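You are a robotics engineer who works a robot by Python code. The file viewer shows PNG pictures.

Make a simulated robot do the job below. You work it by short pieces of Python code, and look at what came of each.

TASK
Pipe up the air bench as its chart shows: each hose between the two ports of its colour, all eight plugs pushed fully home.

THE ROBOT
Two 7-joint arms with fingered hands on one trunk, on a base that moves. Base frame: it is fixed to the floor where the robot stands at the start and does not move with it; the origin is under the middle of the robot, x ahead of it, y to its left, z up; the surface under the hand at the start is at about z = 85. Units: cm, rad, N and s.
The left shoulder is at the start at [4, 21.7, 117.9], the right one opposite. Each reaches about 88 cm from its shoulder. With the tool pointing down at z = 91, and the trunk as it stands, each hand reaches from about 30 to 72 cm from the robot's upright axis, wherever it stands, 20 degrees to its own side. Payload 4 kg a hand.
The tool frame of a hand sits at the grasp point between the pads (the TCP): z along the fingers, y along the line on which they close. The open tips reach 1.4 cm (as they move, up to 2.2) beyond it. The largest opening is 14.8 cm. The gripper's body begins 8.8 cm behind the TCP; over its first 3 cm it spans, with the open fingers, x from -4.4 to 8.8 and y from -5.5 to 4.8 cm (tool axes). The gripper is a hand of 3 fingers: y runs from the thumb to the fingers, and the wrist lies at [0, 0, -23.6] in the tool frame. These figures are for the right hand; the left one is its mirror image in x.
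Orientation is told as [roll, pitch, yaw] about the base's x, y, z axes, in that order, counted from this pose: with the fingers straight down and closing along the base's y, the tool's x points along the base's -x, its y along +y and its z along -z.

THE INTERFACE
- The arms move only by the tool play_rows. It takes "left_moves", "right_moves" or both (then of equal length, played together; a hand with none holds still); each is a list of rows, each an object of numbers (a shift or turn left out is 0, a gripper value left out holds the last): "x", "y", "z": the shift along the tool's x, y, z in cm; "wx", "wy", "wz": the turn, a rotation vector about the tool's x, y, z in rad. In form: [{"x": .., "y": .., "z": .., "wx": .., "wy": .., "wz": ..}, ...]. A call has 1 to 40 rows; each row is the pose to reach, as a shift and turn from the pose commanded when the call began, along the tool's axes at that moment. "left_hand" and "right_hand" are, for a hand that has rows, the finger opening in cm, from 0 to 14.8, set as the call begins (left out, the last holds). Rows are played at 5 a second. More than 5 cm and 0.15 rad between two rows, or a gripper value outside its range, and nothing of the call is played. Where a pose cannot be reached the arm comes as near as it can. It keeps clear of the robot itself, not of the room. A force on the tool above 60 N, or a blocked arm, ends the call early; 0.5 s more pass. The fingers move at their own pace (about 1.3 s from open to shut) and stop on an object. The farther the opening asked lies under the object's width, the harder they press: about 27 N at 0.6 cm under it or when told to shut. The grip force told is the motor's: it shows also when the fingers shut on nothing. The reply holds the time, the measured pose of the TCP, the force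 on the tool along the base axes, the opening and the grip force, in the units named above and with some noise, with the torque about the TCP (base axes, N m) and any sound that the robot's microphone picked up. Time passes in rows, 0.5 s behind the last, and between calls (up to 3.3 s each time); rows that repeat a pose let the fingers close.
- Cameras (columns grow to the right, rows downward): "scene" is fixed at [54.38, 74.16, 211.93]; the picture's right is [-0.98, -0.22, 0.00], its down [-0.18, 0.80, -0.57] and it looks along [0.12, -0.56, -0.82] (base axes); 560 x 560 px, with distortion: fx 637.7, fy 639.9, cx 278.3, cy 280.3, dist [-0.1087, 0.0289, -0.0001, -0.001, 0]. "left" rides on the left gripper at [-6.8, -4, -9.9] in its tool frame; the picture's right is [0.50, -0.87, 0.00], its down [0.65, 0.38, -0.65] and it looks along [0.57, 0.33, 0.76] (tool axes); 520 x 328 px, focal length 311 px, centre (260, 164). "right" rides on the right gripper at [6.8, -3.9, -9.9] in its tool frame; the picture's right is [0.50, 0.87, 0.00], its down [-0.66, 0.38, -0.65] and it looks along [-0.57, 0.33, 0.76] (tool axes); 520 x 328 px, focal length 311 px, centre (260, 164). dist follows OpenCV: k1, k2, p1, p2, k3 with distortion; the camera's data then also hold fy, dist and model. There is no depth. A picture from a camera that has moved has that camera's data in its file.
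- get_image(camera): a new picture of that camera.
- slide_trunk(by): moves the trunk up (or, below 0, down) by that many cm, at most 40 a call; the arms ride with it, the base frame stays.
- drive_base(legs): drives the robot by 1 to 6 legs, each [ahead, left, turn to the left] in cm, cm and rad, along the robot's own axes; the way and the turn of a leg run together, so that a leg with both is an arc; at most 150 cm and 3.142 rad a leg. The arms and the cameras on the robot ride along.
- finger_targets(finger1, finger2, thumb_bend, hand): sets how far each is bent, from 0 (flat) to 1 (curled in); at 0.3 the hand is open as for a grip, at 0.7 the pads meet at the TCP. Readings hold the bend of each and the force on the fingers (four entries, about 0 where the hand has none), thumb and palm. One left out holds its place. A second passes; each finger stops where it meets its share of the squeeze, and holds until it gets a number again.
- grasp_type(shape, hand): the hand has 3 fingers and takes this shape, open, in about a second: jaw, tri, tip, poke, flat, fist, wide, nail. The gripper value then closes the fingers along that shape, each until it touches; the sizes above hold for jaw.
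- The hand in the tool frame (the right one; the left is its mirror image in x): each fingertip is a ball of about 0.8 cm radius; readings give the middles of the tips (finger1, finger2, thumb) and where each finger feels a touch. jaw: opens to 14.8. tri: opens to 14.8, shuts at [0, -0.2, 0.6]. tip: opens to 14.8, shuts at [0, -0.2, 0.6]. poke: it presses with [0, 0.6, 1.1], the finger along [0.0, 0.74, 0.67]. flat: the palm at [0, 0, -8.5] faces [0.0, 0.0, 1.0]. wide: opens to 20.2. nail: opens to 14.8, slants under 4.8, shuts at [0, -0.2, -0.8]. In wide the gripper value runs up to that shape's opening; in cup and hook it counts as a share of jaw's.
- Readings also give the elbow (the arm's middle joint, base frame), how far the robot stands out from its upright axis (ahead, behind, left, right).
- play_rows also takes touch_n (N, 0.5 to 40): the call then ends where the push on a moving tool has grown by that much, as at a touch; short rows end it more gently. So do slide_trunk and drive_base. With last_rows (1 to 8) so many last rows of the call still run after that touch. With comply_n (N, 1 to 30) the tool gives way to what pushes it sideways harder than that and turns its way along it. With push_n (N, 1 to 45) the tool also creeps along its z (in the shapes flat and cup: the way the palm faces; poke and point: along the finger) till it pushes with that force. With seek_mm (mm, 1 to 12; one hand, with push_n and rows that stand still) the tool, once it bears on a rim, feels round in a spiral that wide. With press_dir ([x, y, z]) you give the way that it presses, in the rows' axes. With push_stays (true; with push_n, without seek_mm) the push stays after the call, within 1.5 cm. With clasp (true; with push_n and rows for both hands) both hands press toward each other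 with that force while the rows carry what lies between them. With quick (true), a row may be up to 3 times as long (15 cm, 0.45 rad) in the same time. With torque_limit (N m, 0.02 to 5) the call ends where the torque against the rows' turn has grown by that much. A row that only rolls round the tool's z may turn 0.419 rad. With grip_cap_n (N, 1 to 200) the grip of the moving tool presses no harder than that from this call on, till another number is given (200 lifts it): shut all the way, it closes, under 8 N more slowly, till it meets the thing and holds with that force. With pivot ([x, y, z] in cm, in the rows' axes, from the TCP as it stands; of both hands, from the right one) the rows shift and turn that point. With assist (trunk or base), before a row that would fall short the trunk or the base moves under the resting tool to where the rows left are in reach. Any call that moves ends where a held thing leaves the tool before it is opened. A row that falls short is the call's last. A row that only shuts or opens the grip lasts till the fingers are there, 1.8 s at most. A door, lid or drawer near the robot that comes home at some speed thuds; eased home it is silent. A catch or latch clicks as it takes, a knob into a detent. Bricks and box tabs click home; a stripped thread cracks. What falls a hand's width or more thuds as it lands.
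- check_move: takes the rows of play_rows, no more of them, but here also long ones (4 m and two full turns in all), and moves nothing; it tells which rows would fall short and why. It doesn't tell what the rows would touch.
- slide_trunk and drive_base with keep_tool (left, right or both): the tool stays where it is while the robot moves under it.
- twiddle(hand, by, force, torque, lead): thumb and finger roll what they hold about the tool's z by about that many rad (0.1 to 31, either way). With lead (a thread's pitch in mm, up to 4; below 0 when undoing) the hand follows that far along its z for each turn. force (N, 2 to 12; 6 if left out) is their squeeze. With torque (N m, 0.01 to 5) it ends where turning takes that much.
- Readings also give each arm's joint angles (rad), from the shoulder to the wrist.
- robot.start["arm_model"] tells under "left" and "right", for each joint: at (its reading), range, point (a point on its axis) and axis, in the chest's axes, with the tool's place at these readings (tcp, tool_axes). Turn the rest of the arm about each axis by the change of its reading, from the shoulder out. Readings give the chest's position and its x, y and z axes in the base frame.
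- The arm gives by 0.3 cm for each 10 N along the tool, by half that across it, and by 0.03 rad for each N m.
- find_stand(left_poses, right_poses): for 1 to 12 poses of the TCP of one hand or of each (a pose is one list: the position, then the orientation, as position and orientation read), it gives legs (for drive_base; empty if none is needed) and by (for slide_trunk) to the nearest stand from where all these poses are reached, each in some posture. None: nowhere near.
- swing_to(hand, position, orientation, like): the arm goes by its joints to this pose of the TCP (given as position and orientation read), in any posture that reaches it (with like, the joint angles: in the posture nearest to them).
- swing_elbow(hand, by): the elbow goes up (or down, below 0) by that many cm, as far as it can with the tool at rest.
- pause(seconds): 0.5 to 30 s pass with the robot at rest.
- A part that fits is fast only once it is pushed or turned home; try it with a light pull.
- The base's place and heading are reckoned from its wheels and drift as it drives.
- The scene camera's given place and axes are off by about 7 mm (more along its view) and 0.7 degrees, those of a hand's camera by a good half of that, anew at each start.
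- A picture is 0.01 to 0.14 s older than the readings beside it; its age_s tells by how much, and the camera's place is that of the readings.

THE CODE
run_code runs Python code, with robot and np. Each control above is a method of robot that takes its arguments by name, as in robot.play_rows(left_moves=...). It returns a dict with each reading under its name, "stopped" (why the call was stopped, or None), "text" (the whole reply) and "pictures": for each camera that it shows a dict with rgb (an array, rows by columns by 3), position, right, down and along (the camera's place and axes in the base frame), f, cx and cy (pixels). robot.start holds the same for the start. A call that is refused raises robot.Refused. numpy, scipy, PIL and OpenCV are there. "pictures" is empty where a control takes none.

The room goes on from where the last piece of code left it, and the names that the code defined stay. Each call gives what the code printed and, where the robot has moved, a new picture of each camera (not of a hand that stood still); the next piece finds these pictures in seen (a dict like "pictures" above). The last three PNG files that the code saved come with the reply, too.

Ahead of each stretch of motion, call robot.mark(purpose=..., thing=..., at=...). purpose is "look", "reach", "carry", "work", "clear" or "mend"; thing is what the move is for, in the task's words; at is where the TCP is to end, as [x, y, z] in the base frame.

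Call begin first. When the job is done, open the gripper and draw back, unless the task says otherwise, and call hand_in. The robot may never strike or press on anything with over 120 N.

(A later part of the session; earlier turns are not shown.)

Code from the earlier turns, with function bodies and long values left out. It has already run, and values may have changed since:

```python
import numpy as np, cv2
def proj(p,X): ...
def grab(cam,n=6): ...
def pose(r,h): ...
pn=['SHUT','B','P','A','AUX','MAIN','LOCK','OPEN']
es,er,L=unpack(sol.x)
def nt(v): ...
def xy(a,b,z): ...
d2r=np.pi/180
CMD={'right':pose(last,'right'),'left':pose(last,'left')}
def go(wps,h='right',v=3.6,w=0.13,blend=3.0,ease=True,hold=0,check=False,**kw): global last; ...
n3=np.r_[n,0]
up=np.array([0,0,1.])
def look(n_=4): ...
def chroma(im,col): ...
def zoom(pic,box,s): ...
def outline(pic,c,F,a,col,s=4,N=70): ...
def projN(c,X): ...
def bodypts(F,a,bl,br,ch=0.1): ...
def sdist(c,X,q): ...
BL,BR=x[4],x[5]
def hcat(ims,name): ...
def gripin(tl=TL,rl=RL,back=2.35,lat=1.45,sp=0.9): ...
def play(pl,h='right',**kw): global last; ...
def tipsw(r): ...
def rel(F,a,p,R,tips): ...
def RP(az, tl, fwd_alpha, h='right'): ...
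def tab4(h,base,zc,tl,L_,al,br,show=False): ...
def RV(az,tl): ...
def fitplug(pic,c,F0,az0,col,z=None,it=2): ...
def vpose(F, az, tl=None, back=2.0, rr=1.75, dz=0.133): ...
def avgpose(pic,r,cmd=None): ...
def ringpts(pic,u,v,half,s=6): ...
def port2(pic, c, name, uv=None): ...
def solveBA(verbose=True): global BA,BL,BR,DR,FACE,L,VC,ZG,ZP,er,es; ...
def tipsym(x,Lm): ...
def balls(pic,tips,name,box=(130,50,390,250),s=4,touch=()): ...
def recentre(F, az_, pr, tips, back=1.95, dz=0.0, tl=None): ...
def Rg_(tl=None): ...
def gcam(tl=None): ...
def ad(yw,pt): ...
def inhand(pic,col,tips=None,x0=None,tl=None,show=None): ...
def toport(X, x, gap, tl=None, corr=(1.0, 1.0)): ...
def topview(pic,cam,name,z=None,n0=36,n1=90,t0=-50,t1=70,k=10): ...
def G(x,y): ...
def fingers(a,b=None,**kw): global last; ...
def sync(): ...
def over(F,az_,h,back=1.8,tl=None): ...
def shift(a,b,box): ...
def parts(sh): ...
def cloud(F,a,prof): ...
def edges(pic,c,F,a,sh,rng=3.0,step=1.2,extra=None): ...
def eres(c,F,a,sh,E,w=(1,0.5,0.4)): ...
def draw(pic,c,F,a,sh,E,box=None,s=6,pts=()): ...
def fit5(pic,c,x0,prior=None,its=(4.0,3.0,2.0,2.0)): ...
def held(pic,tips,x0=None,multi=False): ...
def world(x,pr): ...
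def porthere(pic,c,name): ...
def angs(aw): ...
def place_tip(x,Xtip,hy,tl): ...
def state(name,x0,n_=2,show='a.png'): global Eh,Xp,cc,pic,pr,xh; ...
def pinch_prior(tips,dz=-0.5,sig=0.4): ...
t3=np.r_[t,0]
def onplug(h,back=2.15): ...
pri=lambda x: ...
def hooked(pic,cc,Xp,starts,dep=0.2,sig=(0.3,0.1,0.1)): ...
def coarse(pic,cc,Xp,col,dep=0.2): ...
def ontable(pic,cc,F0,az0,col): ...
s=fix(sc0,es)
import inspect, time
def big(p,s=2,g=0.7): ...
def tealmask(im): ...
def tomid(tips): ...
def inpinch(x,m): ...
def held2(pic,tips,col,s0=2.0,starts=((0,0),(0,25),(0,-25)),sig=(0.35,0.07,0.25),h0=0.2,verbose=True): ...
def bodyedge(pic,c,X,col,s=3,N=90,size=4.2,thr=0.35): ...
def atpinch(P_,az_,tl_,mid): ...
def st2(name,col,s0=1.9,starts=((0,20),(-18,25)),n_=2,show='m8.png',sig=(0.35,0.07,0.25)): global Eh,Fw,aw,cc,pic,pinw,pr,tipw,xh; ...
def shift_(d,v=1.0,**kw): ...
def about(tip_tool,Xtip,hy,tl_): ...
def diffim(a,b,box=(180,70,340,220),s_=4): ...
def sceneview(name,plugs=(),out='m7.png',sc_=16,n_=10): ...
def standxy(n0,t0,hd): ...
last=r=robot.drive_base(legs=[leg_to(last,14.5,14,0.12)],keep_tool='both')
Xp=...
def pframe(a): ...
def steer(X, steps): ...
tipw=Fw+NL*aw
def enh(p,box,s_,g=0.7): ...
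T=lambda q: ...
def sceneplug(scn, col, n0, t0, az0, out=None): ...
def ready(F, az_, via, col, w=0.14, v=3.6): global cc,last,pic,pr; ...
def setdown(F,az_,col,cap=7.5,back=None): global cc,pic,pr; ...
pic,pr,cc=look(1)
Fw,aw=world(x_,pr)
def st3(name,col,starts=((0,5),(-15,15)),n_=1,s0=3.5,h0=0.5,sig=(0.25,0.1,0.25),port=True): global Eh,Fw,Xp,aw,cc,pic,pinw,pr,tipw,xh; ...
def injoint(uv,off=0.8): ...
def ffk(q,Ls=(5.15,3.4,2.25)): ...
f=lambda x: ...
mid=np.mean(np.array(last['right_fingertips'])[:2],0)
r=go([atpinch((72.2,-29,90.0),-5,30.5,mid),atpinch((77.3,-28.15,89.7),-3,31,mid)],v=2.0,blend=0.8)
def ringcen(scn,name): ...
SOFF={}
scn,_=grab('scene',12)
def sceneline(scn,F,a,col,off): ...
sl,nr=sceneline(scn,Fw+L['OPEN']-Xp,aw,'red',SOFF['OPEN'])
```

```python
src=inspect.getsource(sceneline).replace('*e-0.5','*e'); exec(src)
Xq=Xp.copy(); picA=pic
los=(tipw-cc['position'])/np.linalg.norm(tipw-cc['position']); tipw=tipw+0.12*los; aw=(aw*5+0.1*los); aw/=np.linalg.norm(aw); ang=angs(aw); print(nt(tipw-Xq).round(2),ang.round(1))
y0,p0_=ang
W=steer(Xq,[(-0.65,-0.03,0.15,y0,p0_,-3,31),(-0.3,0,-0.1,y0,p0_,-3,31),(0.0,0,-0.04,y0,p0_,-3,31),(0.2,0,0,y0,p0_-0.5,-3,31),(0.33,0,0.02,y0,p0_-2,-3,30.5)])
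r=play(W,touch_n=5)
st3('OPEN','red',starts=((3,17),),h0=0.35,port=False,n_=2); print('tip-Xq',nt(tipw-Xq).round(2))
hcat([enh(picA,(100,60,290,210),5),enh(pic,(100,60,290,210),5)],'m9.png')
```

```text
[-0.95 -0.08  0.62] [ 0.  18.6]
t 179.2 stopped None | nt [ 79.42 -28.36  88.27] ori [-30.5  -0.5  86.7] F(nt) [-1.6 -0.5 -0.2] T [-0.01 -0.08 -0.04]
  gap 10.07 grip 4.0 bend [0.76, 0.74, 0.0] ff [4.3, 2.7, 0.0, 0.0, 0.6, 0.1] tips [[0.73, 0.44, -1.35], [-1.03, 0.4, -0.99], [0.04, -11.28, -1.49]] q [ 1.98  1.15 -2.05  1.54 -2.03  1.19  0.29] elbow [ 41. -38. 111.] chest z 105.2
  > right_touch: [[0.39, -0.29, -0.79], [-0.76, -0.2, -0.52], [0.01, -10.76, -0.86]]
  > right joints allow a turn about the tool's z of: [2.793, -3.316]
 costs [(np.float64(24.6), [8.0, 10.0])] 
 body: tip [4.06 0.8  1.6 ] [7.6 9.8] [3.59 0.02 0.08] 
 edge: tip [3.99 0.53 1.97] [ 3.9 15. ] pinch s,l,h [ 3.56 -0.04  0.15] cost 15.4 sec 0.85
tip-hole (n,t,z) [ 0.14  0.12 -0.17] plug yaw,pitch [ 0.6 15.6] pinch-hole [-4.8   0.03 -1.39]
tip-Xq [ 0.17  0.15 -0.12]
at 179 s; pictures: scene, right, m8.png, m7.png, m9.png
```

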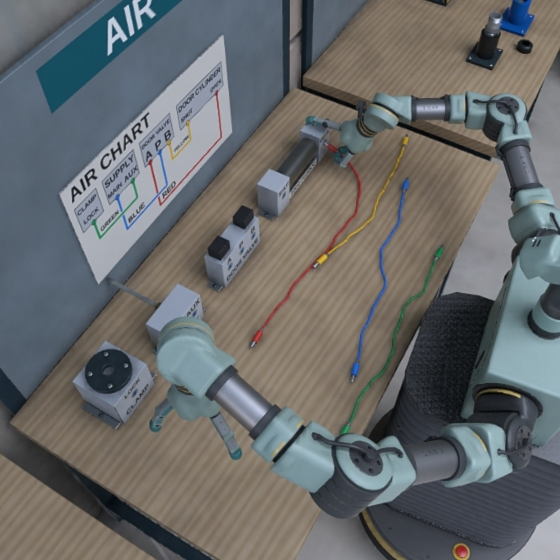

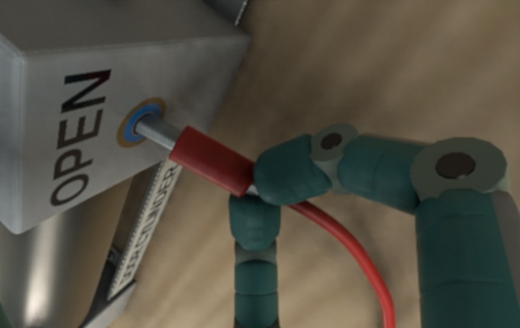

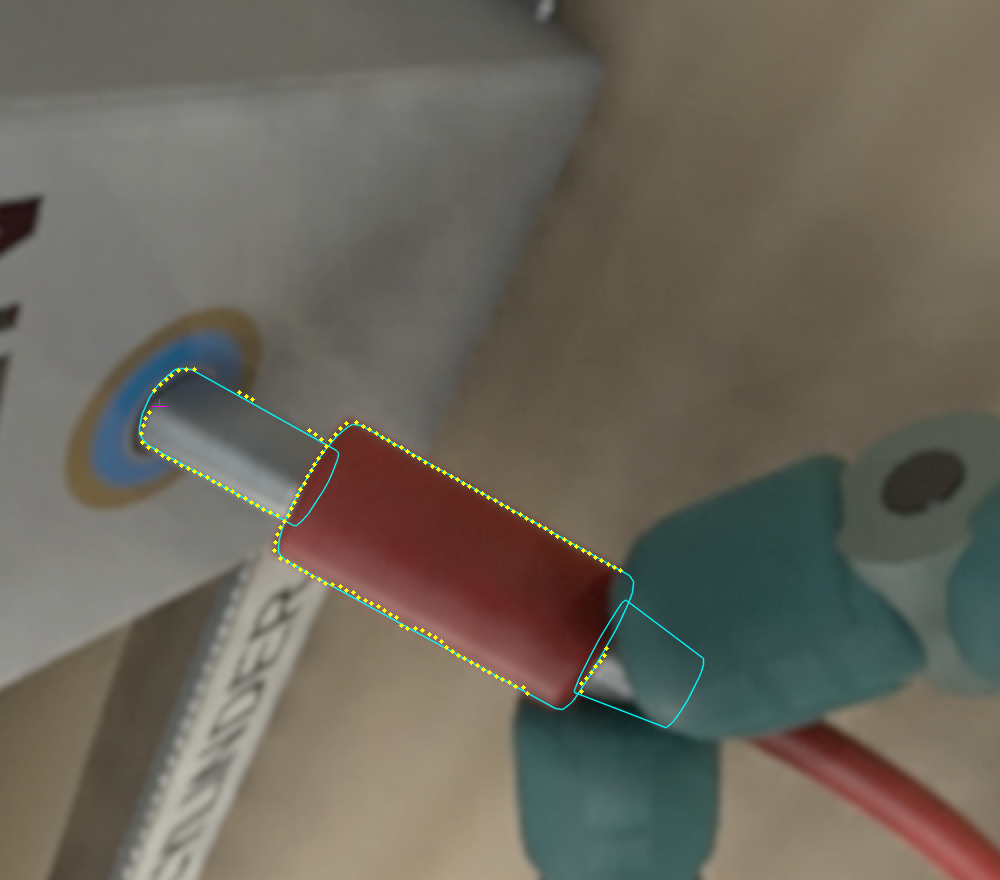

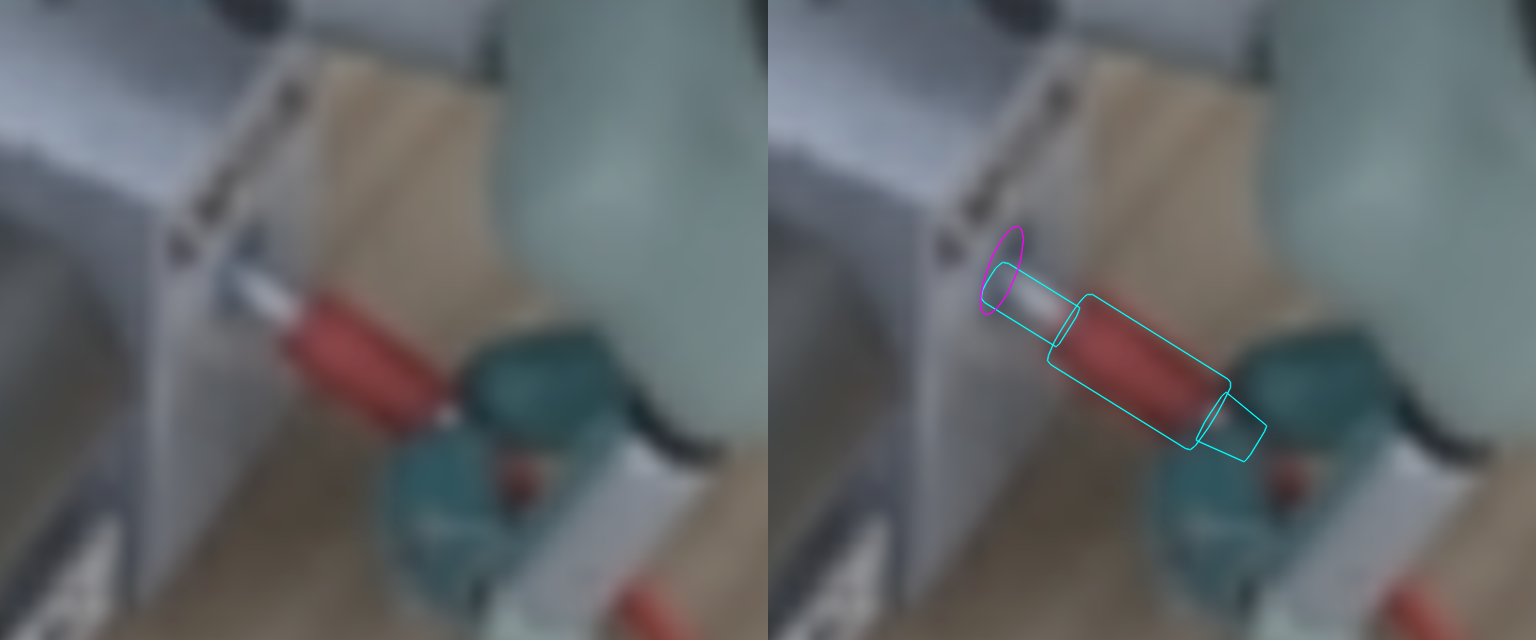

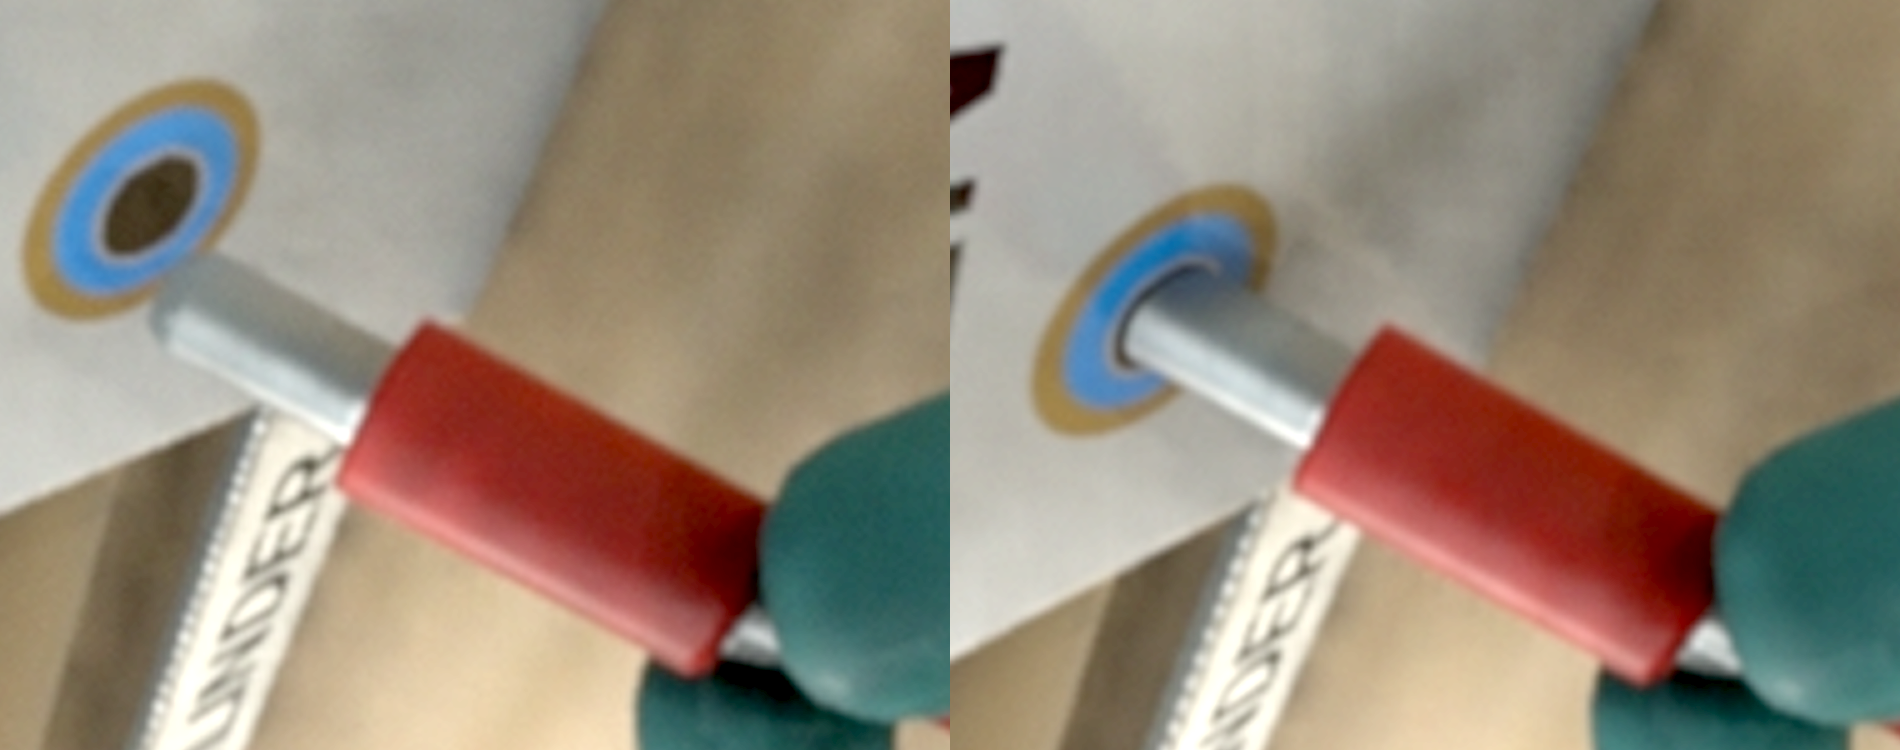

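```python
def pinches(X,steps):
    mid=np.mean(np.array(last['right_fingertips'])[:2],0); CMD['right']=(pr[0],CMD['right'][1]); W=[]
    for dn,dt,dz,hy,tl_ in steps:
        R=RV(hy*d2r,tl_*d2r); W.append((X+xy(dn,dt,dz)-R@mid,R))
    return W
picA=pic; p_=nt(pinw-Xq); print(p_.round(2)); Lp=np.hypot(p_[0]-0.17,p_[2]-0.2)
steps=[(0.17+ex-np.sqrt(Lp**2-(dz-0.2)**2),dt,dz,-3,tl_) for ex,dt,dz,tl_ in ((0.03,0.04,-0.95,29.5),(0.06,0.02,-0.5,28),(0.1,0,-0.1,26.5),(0.16,0,0.2,25.5),(0.28,0,0.3,25))]
r=play(pinches(Xq,steps),touch_n=6)
st3('OPEN','red',starts=((3,5),),h0=0.25,port=False,n_=2); print('tip-Xq',nt(tipw-Xq).round(2))
hcat([enh(picA,(110,60,300,220),5),enh(pic,(110,60,300,220),5)],'m9.png')
```

```text
[-4.77  0.05 -1.34]
t 180.6 stopped None | nt [ 79.32 -28.33  89.88] ori [-25.   -0.3  86.7] F(nt) [-1.8  0.4 -1.1] T [ 0.    0.03 -0.02]
  gap 10.05 grip 4.1 bend [0.76, 0.73, 0.01] ff [4.5, 4.3, 0.1, 0.0, 0.0, 0.0] tips [[0.73, 0.44, -1.35], [-1.08, 0.49, -0.97], [-0.03, -11.14, -1.37]] q [ 2.02  1.09 -2.06  1.44 -1.94  1.33  0.15] elbow [ 42. -36. 112.] chest z 105.2
  > right_touch: [[0.43, -0.27, -0.81], [-0.78, -0.08, -0.28], -]
  > right joints allow a turn about the tool's z of: [2.967, -3.142]
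 costs [(np.float64(11.5), [2.0, 3.0])] 
 body: tip [4.23 0.5  0.85] [2.3 3.4] [ 3.69 -0.11  0.23] 
 edge: tip [4.26 0.62 0.69] [3.9 1.4] pinch s,l,h [ 3.73 -0.09  0.2 ] cost 12.1 sec 0.7
tip-hole (n,t,z) [ 0.38  0.21 -0.25] plug yaw,pitch [ 0.7 -3.6] pinch-hole [-4.85  0.07  0.29]
tip-Xq [ 0.41  0.24 -0.2 ]
at 181 s; pictures: scene, right, m8.png, m7.png, m9.png
```

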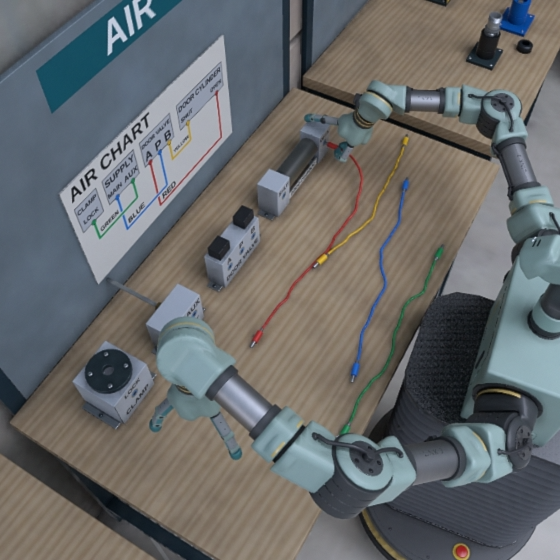

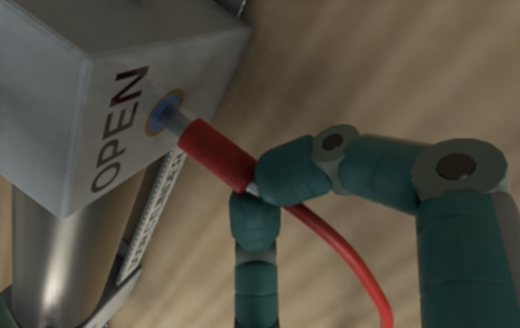

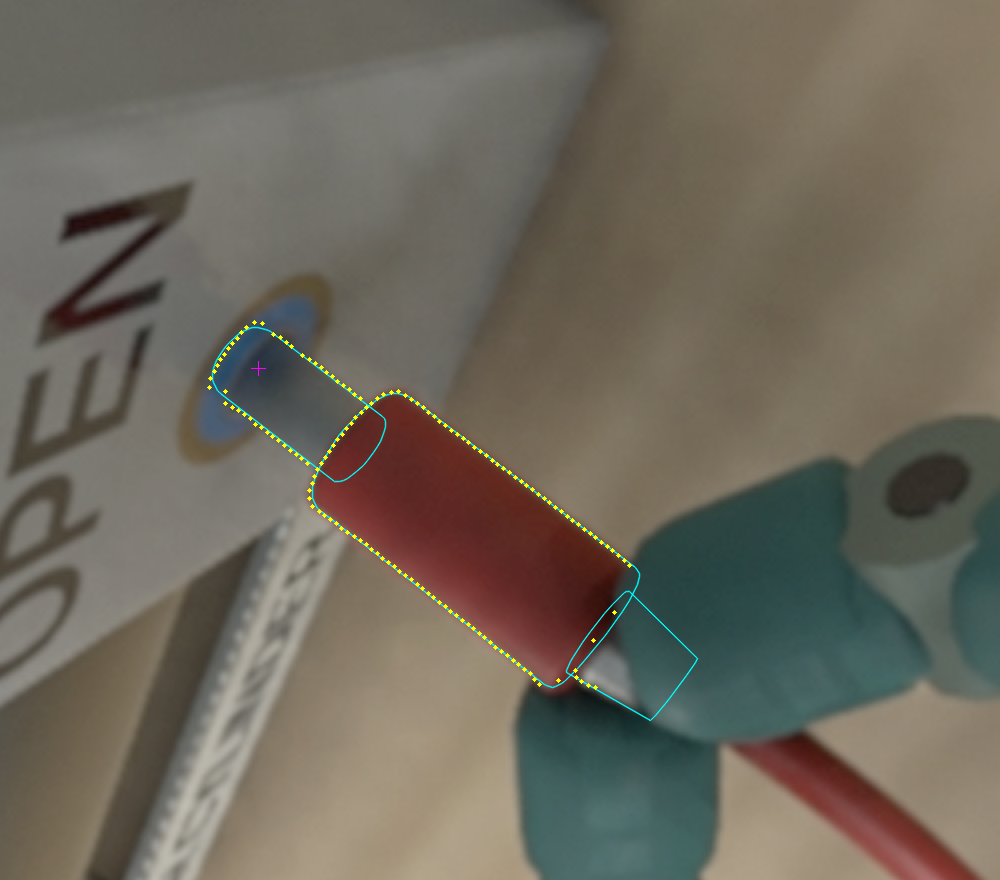

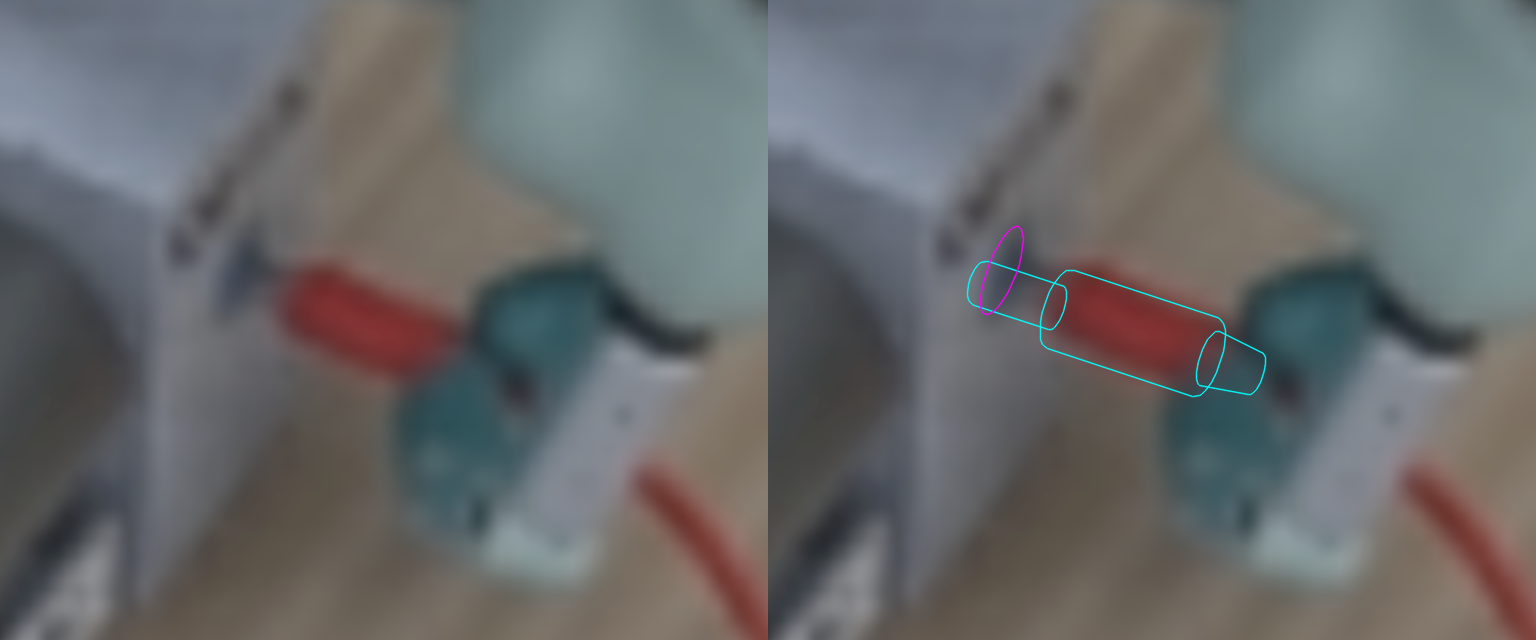

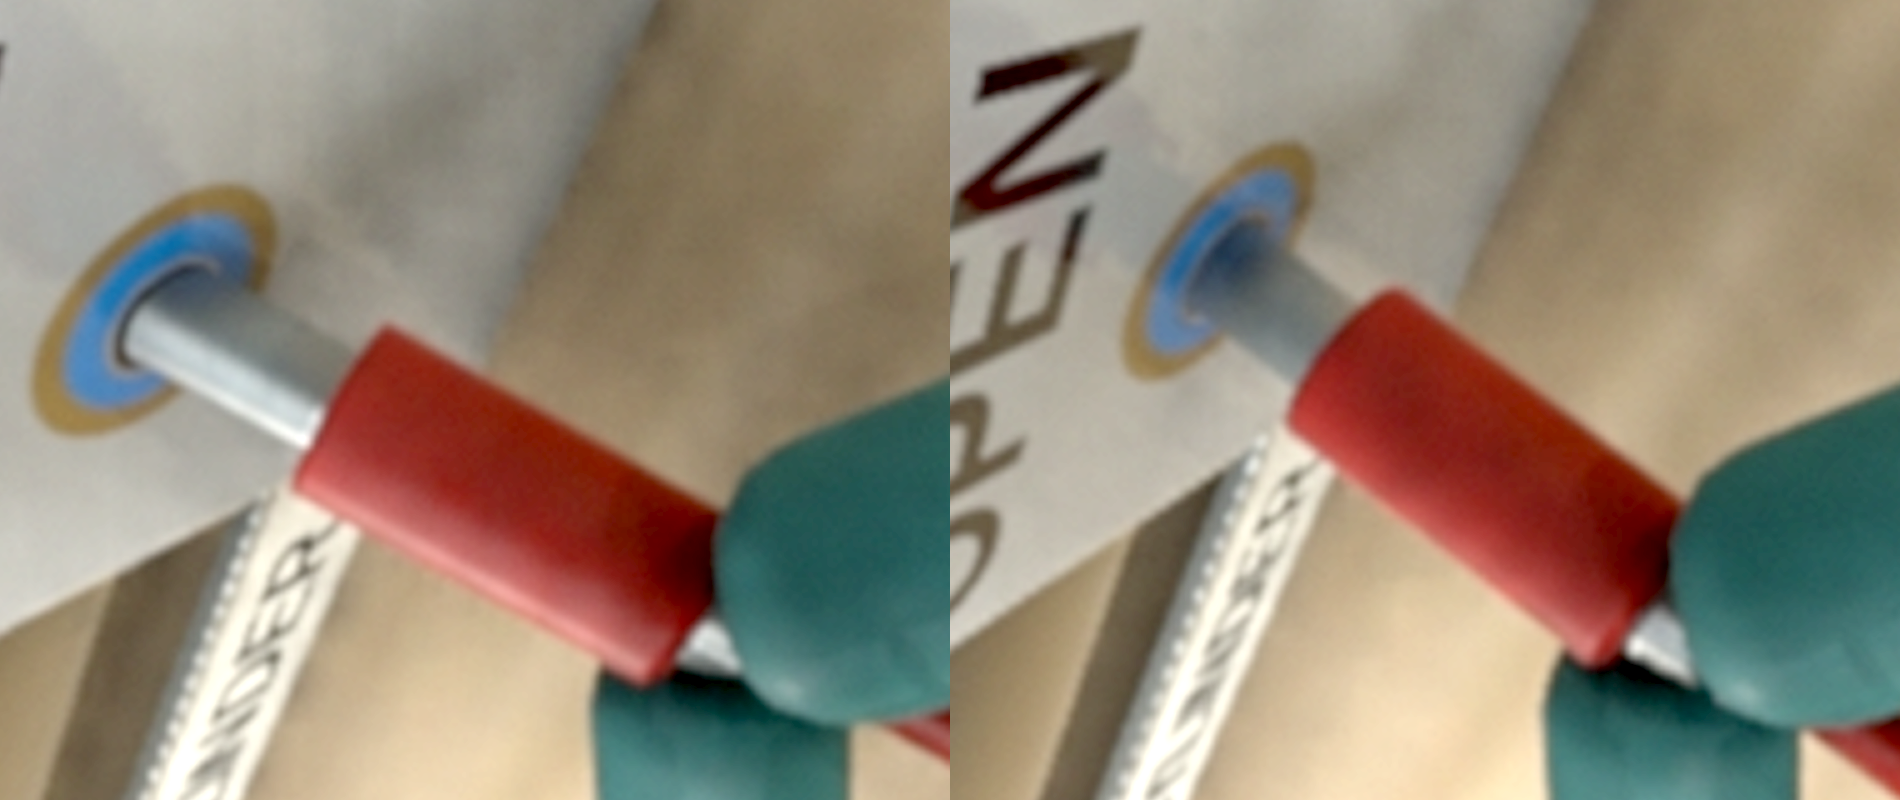

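```python
robot.mark(purpose='work',thing='red right plug: push home in CYLINDER OPEN',at=(pose(last,'right')[0]+1.2*n3).round(1).tolist())
picA=pic; p0,Rc=CMD['right']
r=play([(p0+n3*d_,Rc) for d_ in (0.15,0.3,0.45,0.6)],touch_n=12)
st3('OPEN','red',starts=((3,3),),h0=0.25,s0=3.65,port=False,n_=2); print('tip-Xq',nt(tipw-Xq).round(2))
hcat([enh(picA,(130,70,320,230),5),enh(pic,(130,70,320,230),5)],'m9.png')
```

```text
t 182.0 stopped None | nt [ 79.92 -28.43  89.87] ori [-24.9  -0.4  86.7] F(nt) [-4.  -0.5 -1.2] T [-0.01 -0.   -0.01]
  gap 10.11 grip 4.0 bend [0.76, 0.73, 0.02] ff [4.3, 4.4, 0.0, 0.0, 0.0, 0.1] tips [[0.65, 0.5, -1.48], [-1.08, 0.49, -0.97], [-0.03, -11.14, -1.37]] q [ 2.04  1.07 -2.1   1.4  -1.9   1.3   0.14] elbow [ 43. -36. 113.] chest z 105.12
  > right_touch: [[0.38, -0.17, -0.8], [-0.81, 0.04, -0.45], -]
  > right joints allow a turn about the tool's z of: [2.967, -3.142]
 costs [(np.float64(12.1), [4.0, 1.0])] 
 body: tip [4.15 0.6  0.71] [4.  1.4] [ 3.67 -0.02  0.24] 
 edge: tip [4.16 0.51 0.85] [2.  4.8] pinch s,l,h [ 3.66 -0.11  0.4 ] cost 10.3 sec 0.84
tip-hole (n,t,z) [ 0.85 -0.   -0.12] plug yaw,pitch [-1.2 -0.3] pinch-hole [-4.34 -0.    0.31]
tip-Xq [ 0.88  0.02 -0.07]
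at 182 s; pictures: scene, right, m8.png, m7.png, m9.png
```

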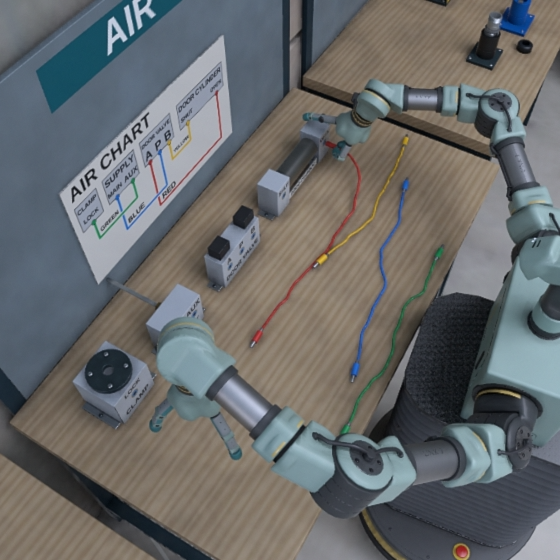

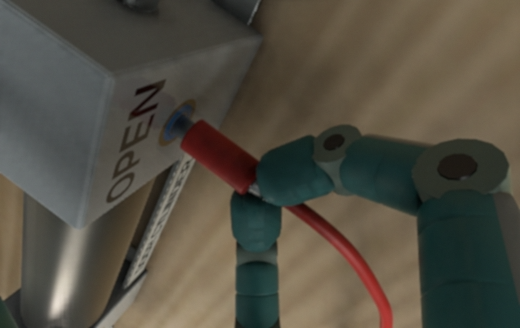

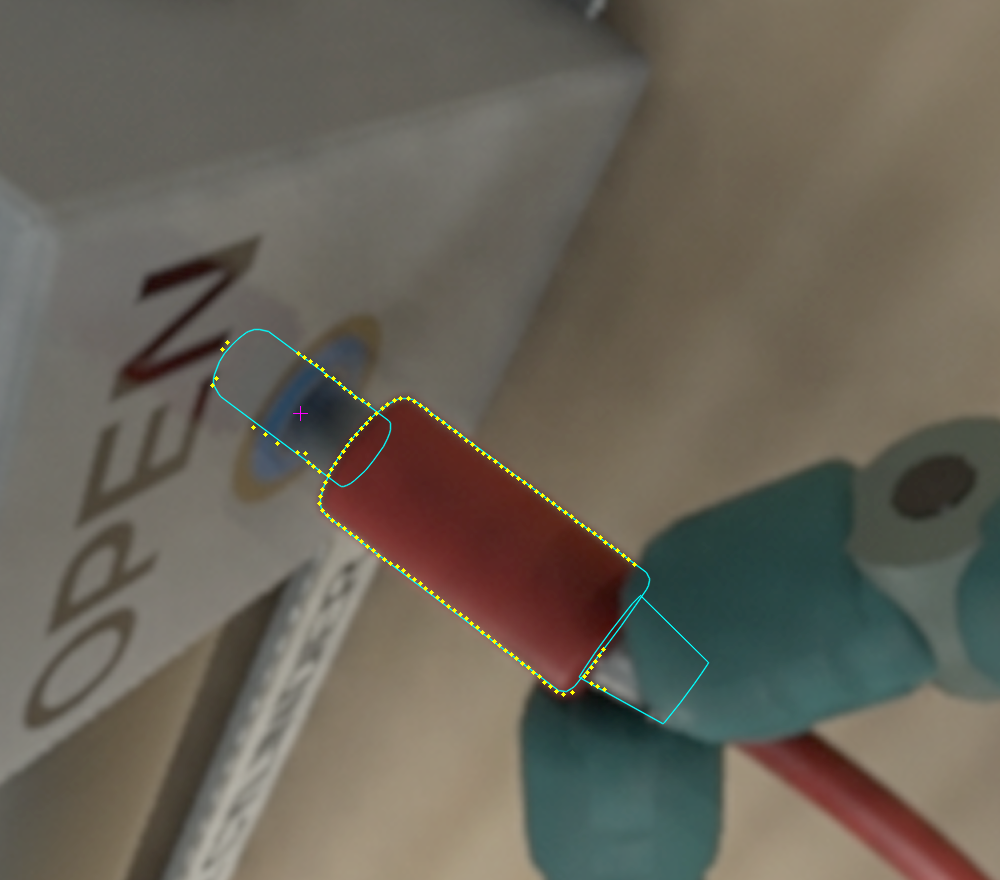

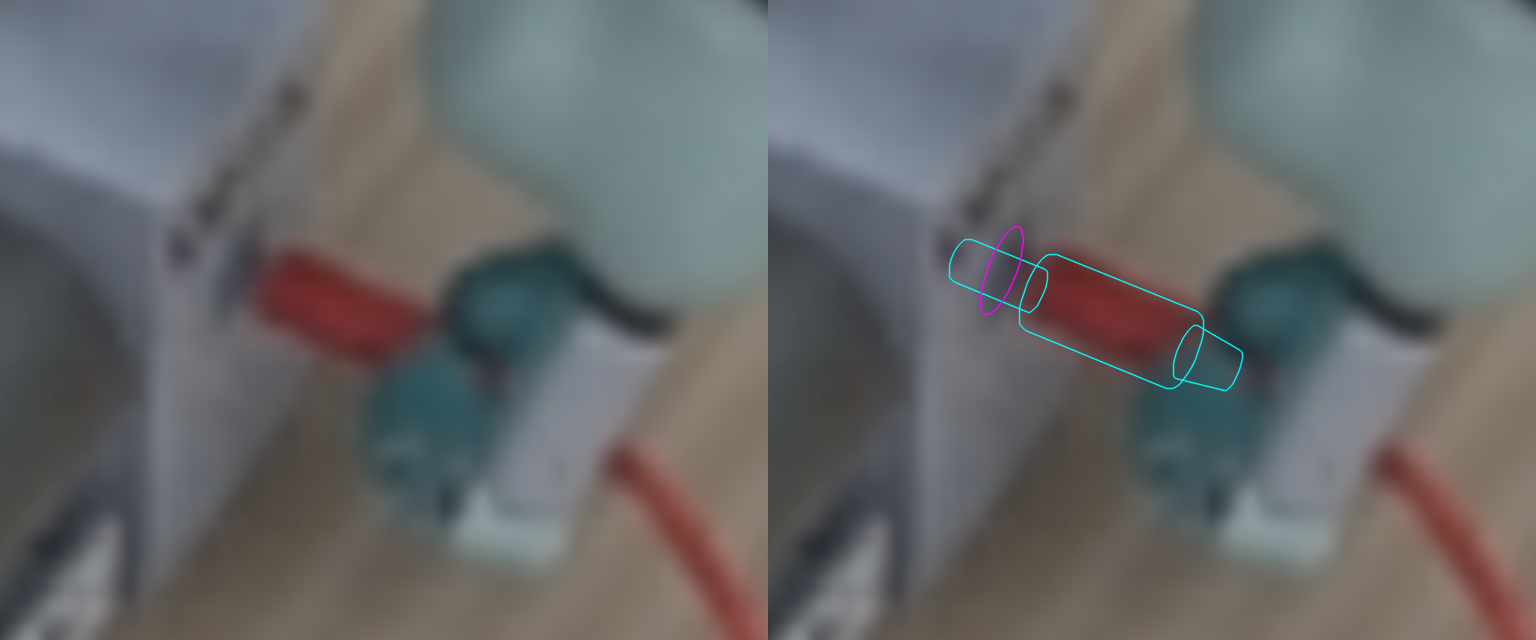

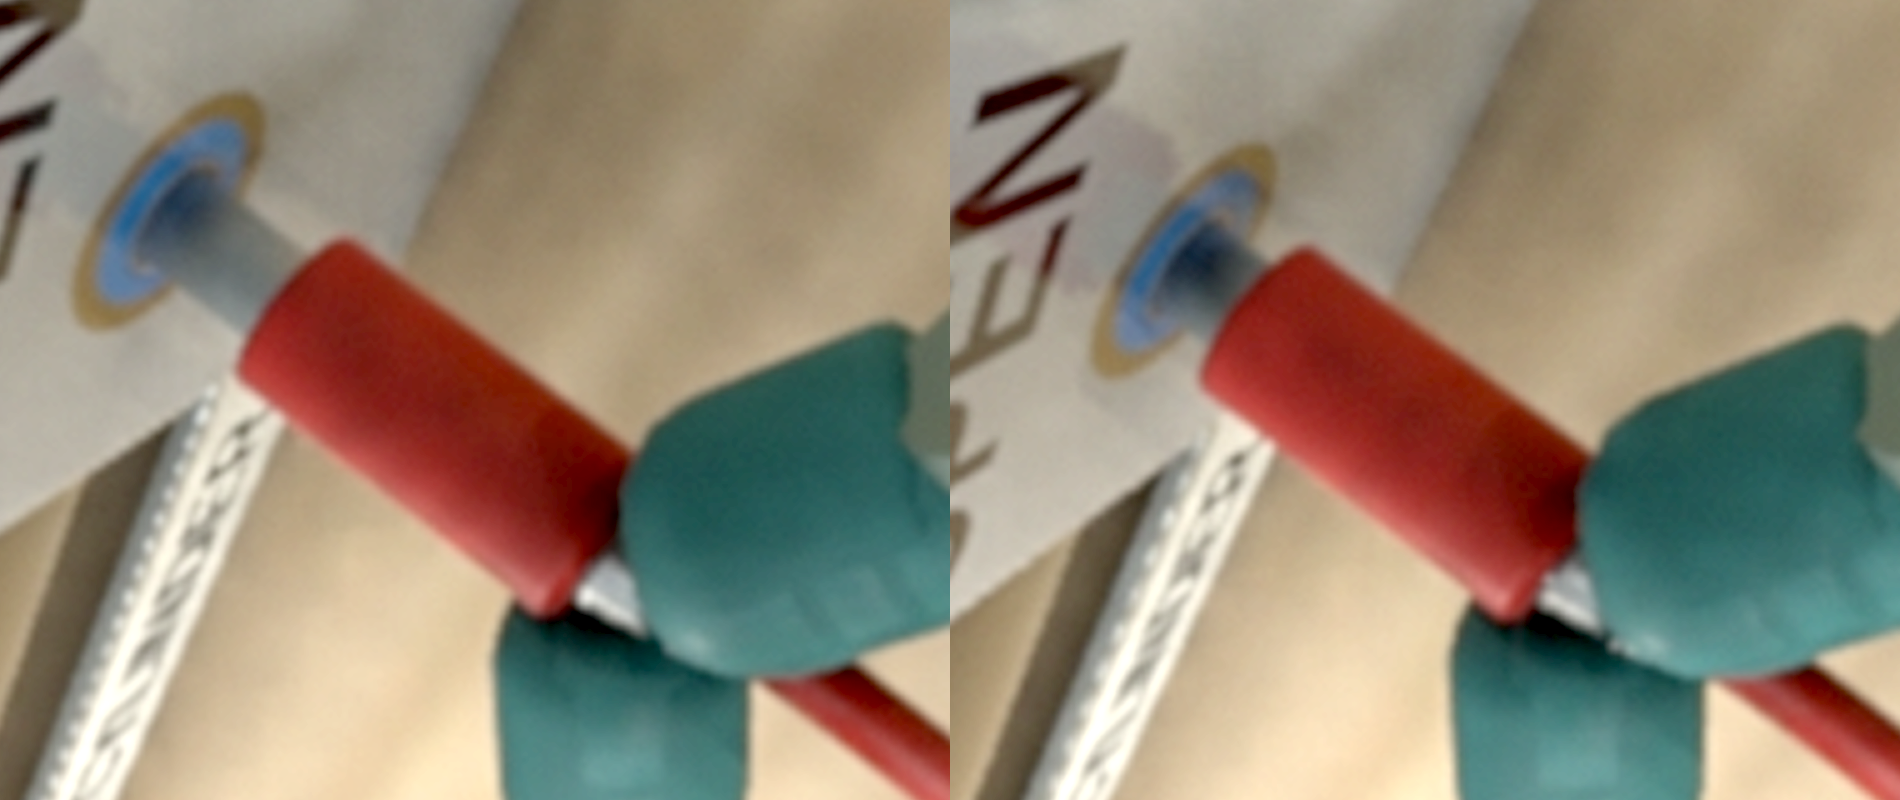

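```python
picA=pic; p0,Rc=CMD['right']
r=play([(p0+n3*d_,Rc) for d_ in (0.15,0.3,0.45,0.6,0.75,0.9,1.0)],touch_n=14)
st3('OPEN','red',starts=((3,3),),h0=0.25,s0=3.65,port=False,n_=2); print('tip-Xq',nt(tipw-Xq).round(2))
hcat([enh(picA,(130,70,320,230),5),enh(pic,(130,70,320,230),5)],'m9.png')
```

```text
t 183.9 stopped None | nt [ 80.61 -28.34  89.84] ori [-24.9  -0.4  86.7] F(nt) [-12.   -0.6   0.4] T [ 0.05 -0.06  0.02]
  gap 10.48 grip 6.3 bend [0.75, 0.72, 0.0] ff [6.8, 6.0, 0.1, 0.1, 0.0, 0.0] tips [[0.91, 0.8, -1.48], [-1.13, 0.97, -0.95], [-0.02, -11.24, -1.51]] q [ 2.02  1.04 -2.09  1.36 -1.88  1.3   0.11] elbow [ 44. -36. 113.] chest z 105.07
  > right_touch: [[0.31, 0.23, -0.72], [-0.84, 0.51, -0.73], -]
  > right joints allow a turn about the tool's z of: [2.967, -3.142]
 costs [(np.float64(15.2), [6.0, 1.0])] 
 body: tip [3.7  0.74 0.46] [6.2 1.2] [ 3.58 -0.07  0.26] 
 edge: tip [3.69 0.58 0.68] [3.8 4.6] pinch s,l,h [ 3.54 -0.14  0.34] cost 7.1 sec 0.83
tip-hole (n,t,z) [ 1.1   0.15 -0.22] plug yaw,pitch [ 0.5 -0.5] pinch-hole [-3.97 -0.03  0.16]
tip-Xq [ 1.13  0.18 -0.17]
at 184 s; pictures: scene, right, m8.png, m7.png, m9.png
```

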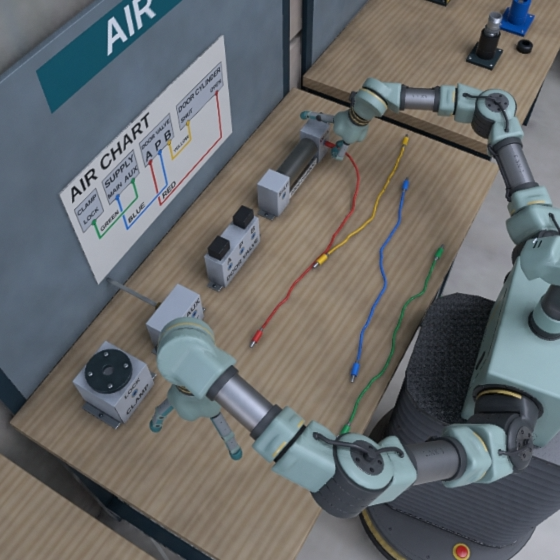

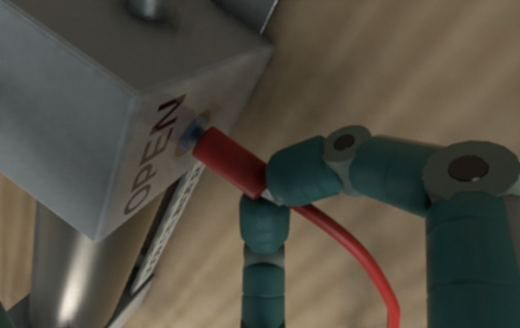

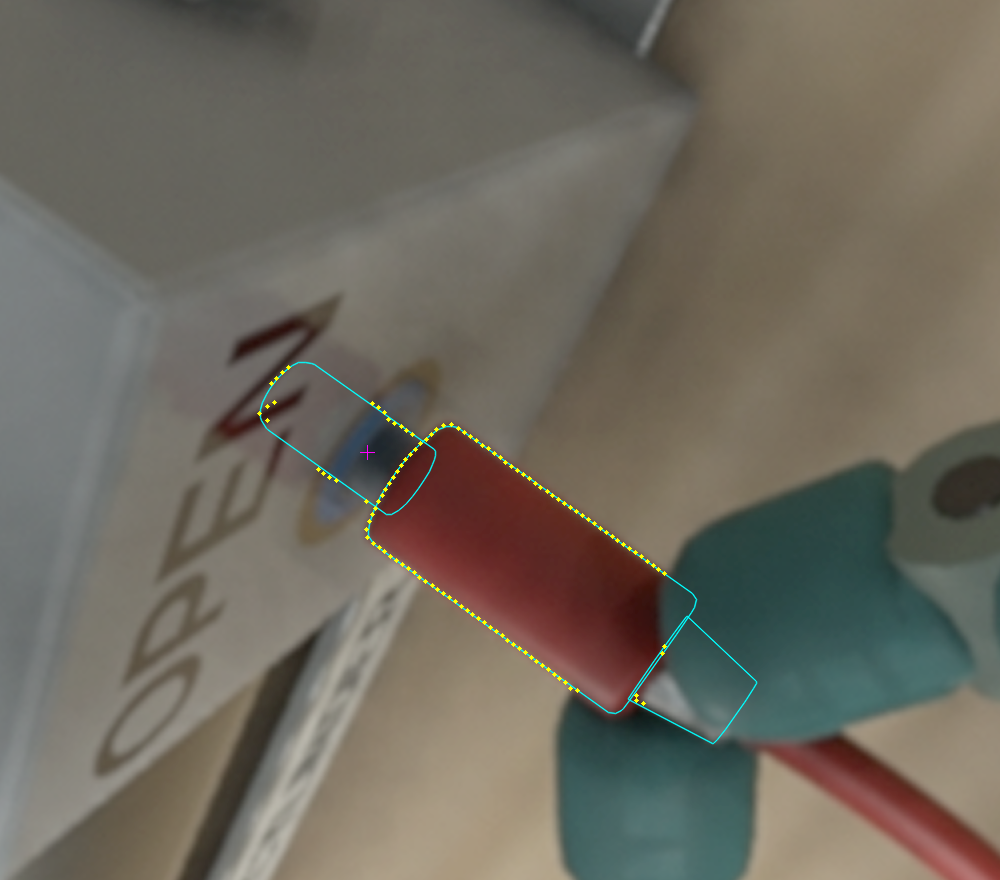

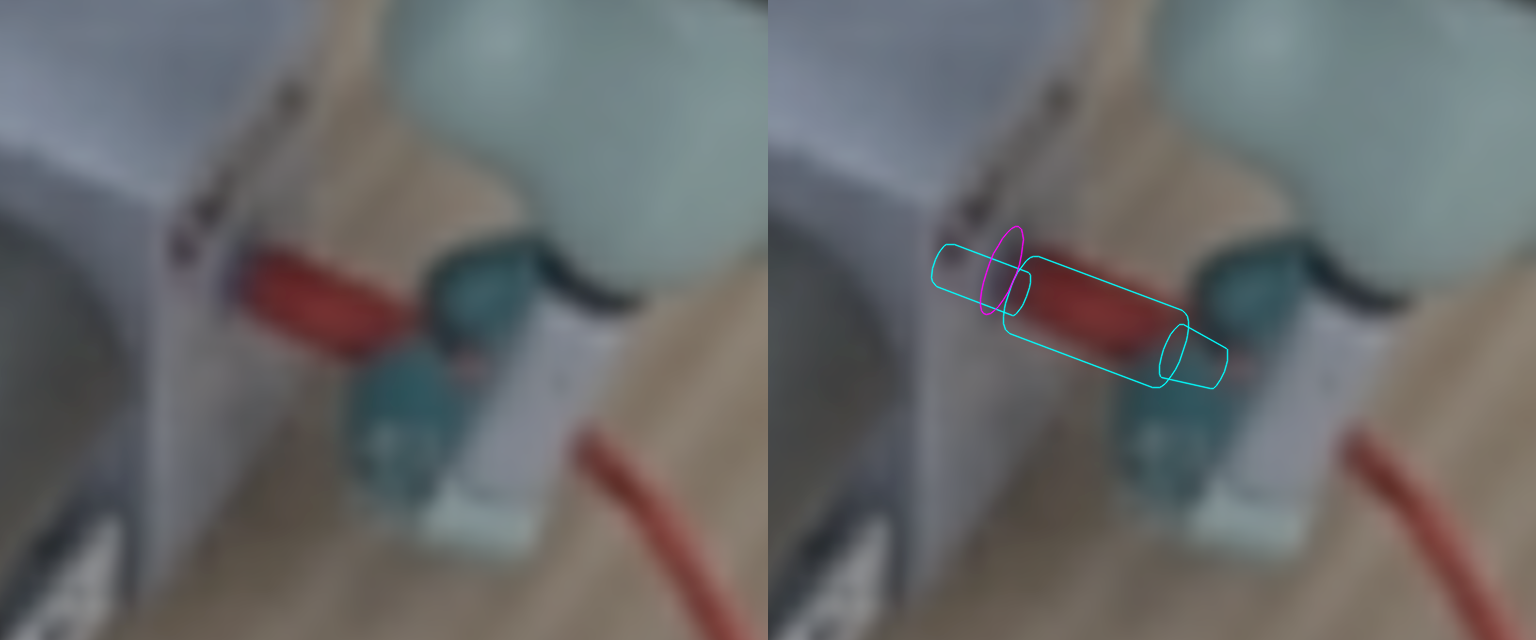

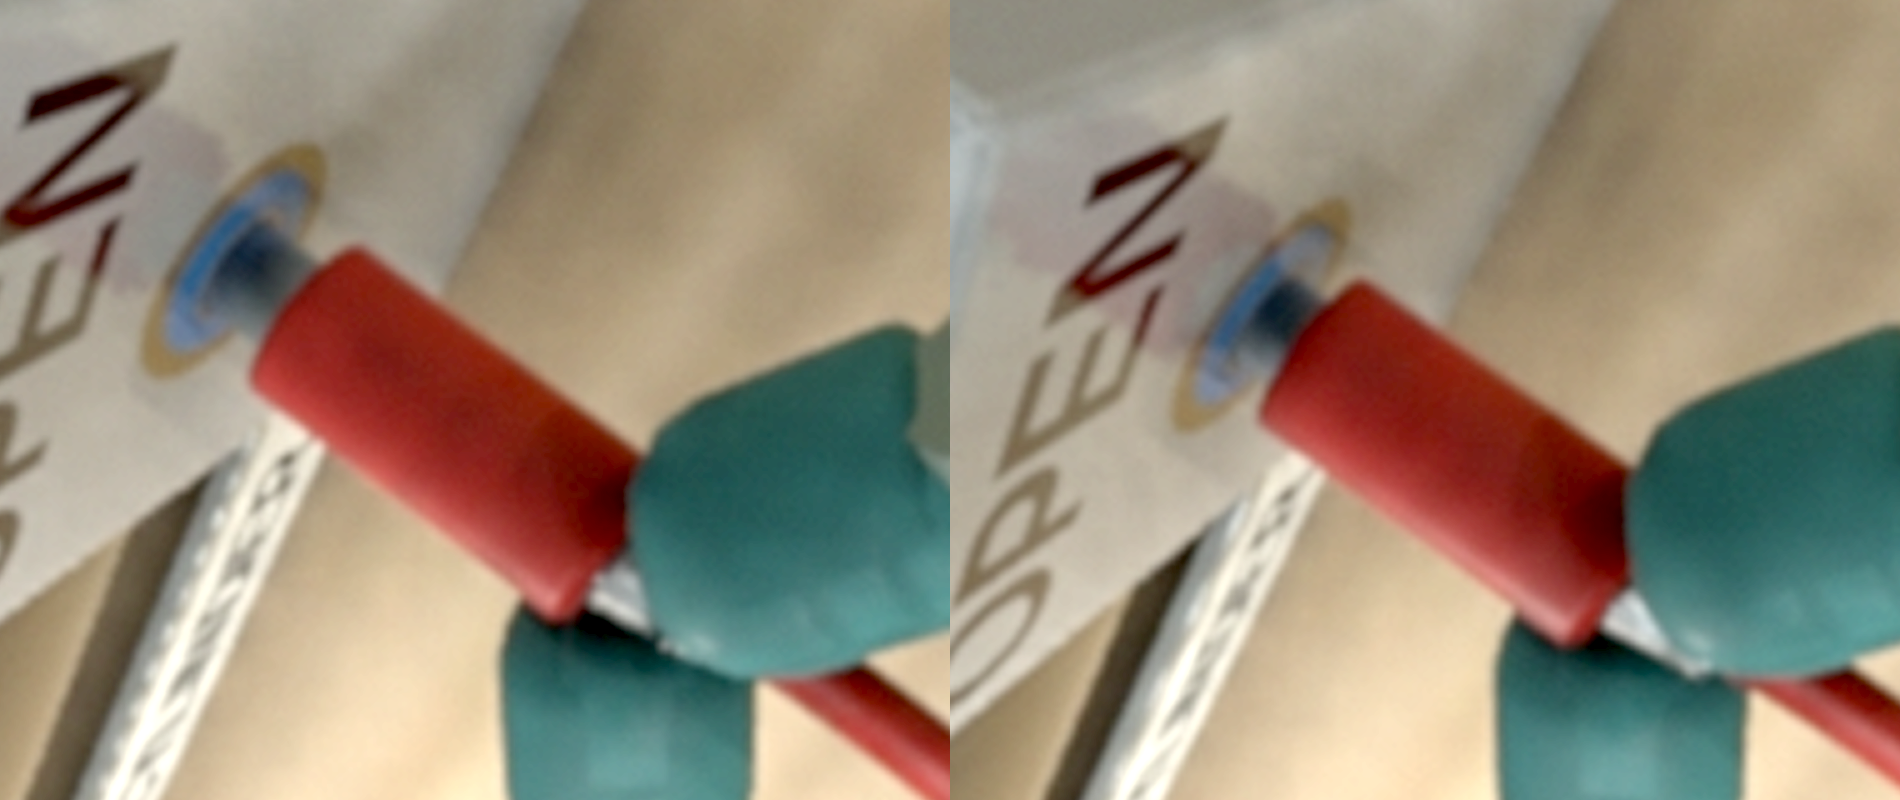

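```python
picA=pic; p0,Rc=CMD['right']
r=play([(p0+n3*d_+up*0.15*d_,Rc) for d_ in (0.15,0.3,0.45,0.6,0.75,0.9)],touch_n=11,grip_cap_n=30)
st3('OPEN','red',starts=((3,3),),h0=0.25,s0=3.5,port=False,n_=2); print('tip-Xq',nt(tipw-Xq).round(2))
hcat([enh(picA,(150,80,340,240),5),enh(pic,(150,80,340,240),5)],'m9.png')
```

```text
t 185.6 stopped None | nt [ 81.26 -28.49  90.1 ] ori [-24.8  -0.4  86.7] F(nt) [-18.8  -0.6   0.9] T [-0.03 -0.05  0.04]
  gap 10.66 grip 9.2 bend [0.74, 0.72, 0.0] ff [9.7, 8.9, 0.0, 0.0, 0.0, 0.0] tips [[1.08, 0.88, -1.38], [-1.09, 1.18, -0.84], [-0.02, -11.24, -1.51]] q [ 2.01  1.02 -2.09  1.31 -1.86  1.3   0.09] elbow [ 44. -35. 113.] chest z 105.08
  > right_touch: [[0.41, 0.71, -0.7], [-0.82, 0.7, -0.79], -]
  > right joints allow a turn about the tool's z of: [2.967, -2.967]
  > heard: snap
 costs [(np.float64(18.9), [7.0, -0.0])] 
 body: tip [3.39 0.73 0.3 ] [ 7.  -0.2] [ 3.36 -0.12  0.13] 
 edge: tip [3.38 0.57 0.54] [4.6 3.6] pinch s,l,h [ 3.33 -0.18  0.22] cost 7.1 sec 0.67
tip-hole (n,t,z) [ 1.42  0.06 -0.1 ] plug yaw,pitch [ 1.3 -1.5] pinch-hole [-3.42 -0.23  0.25]
tip-Xq [ 1.45  0.09 -0.05]
at 186 s; pictures: scene, right, m8.png, m7.png, m9.png
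```

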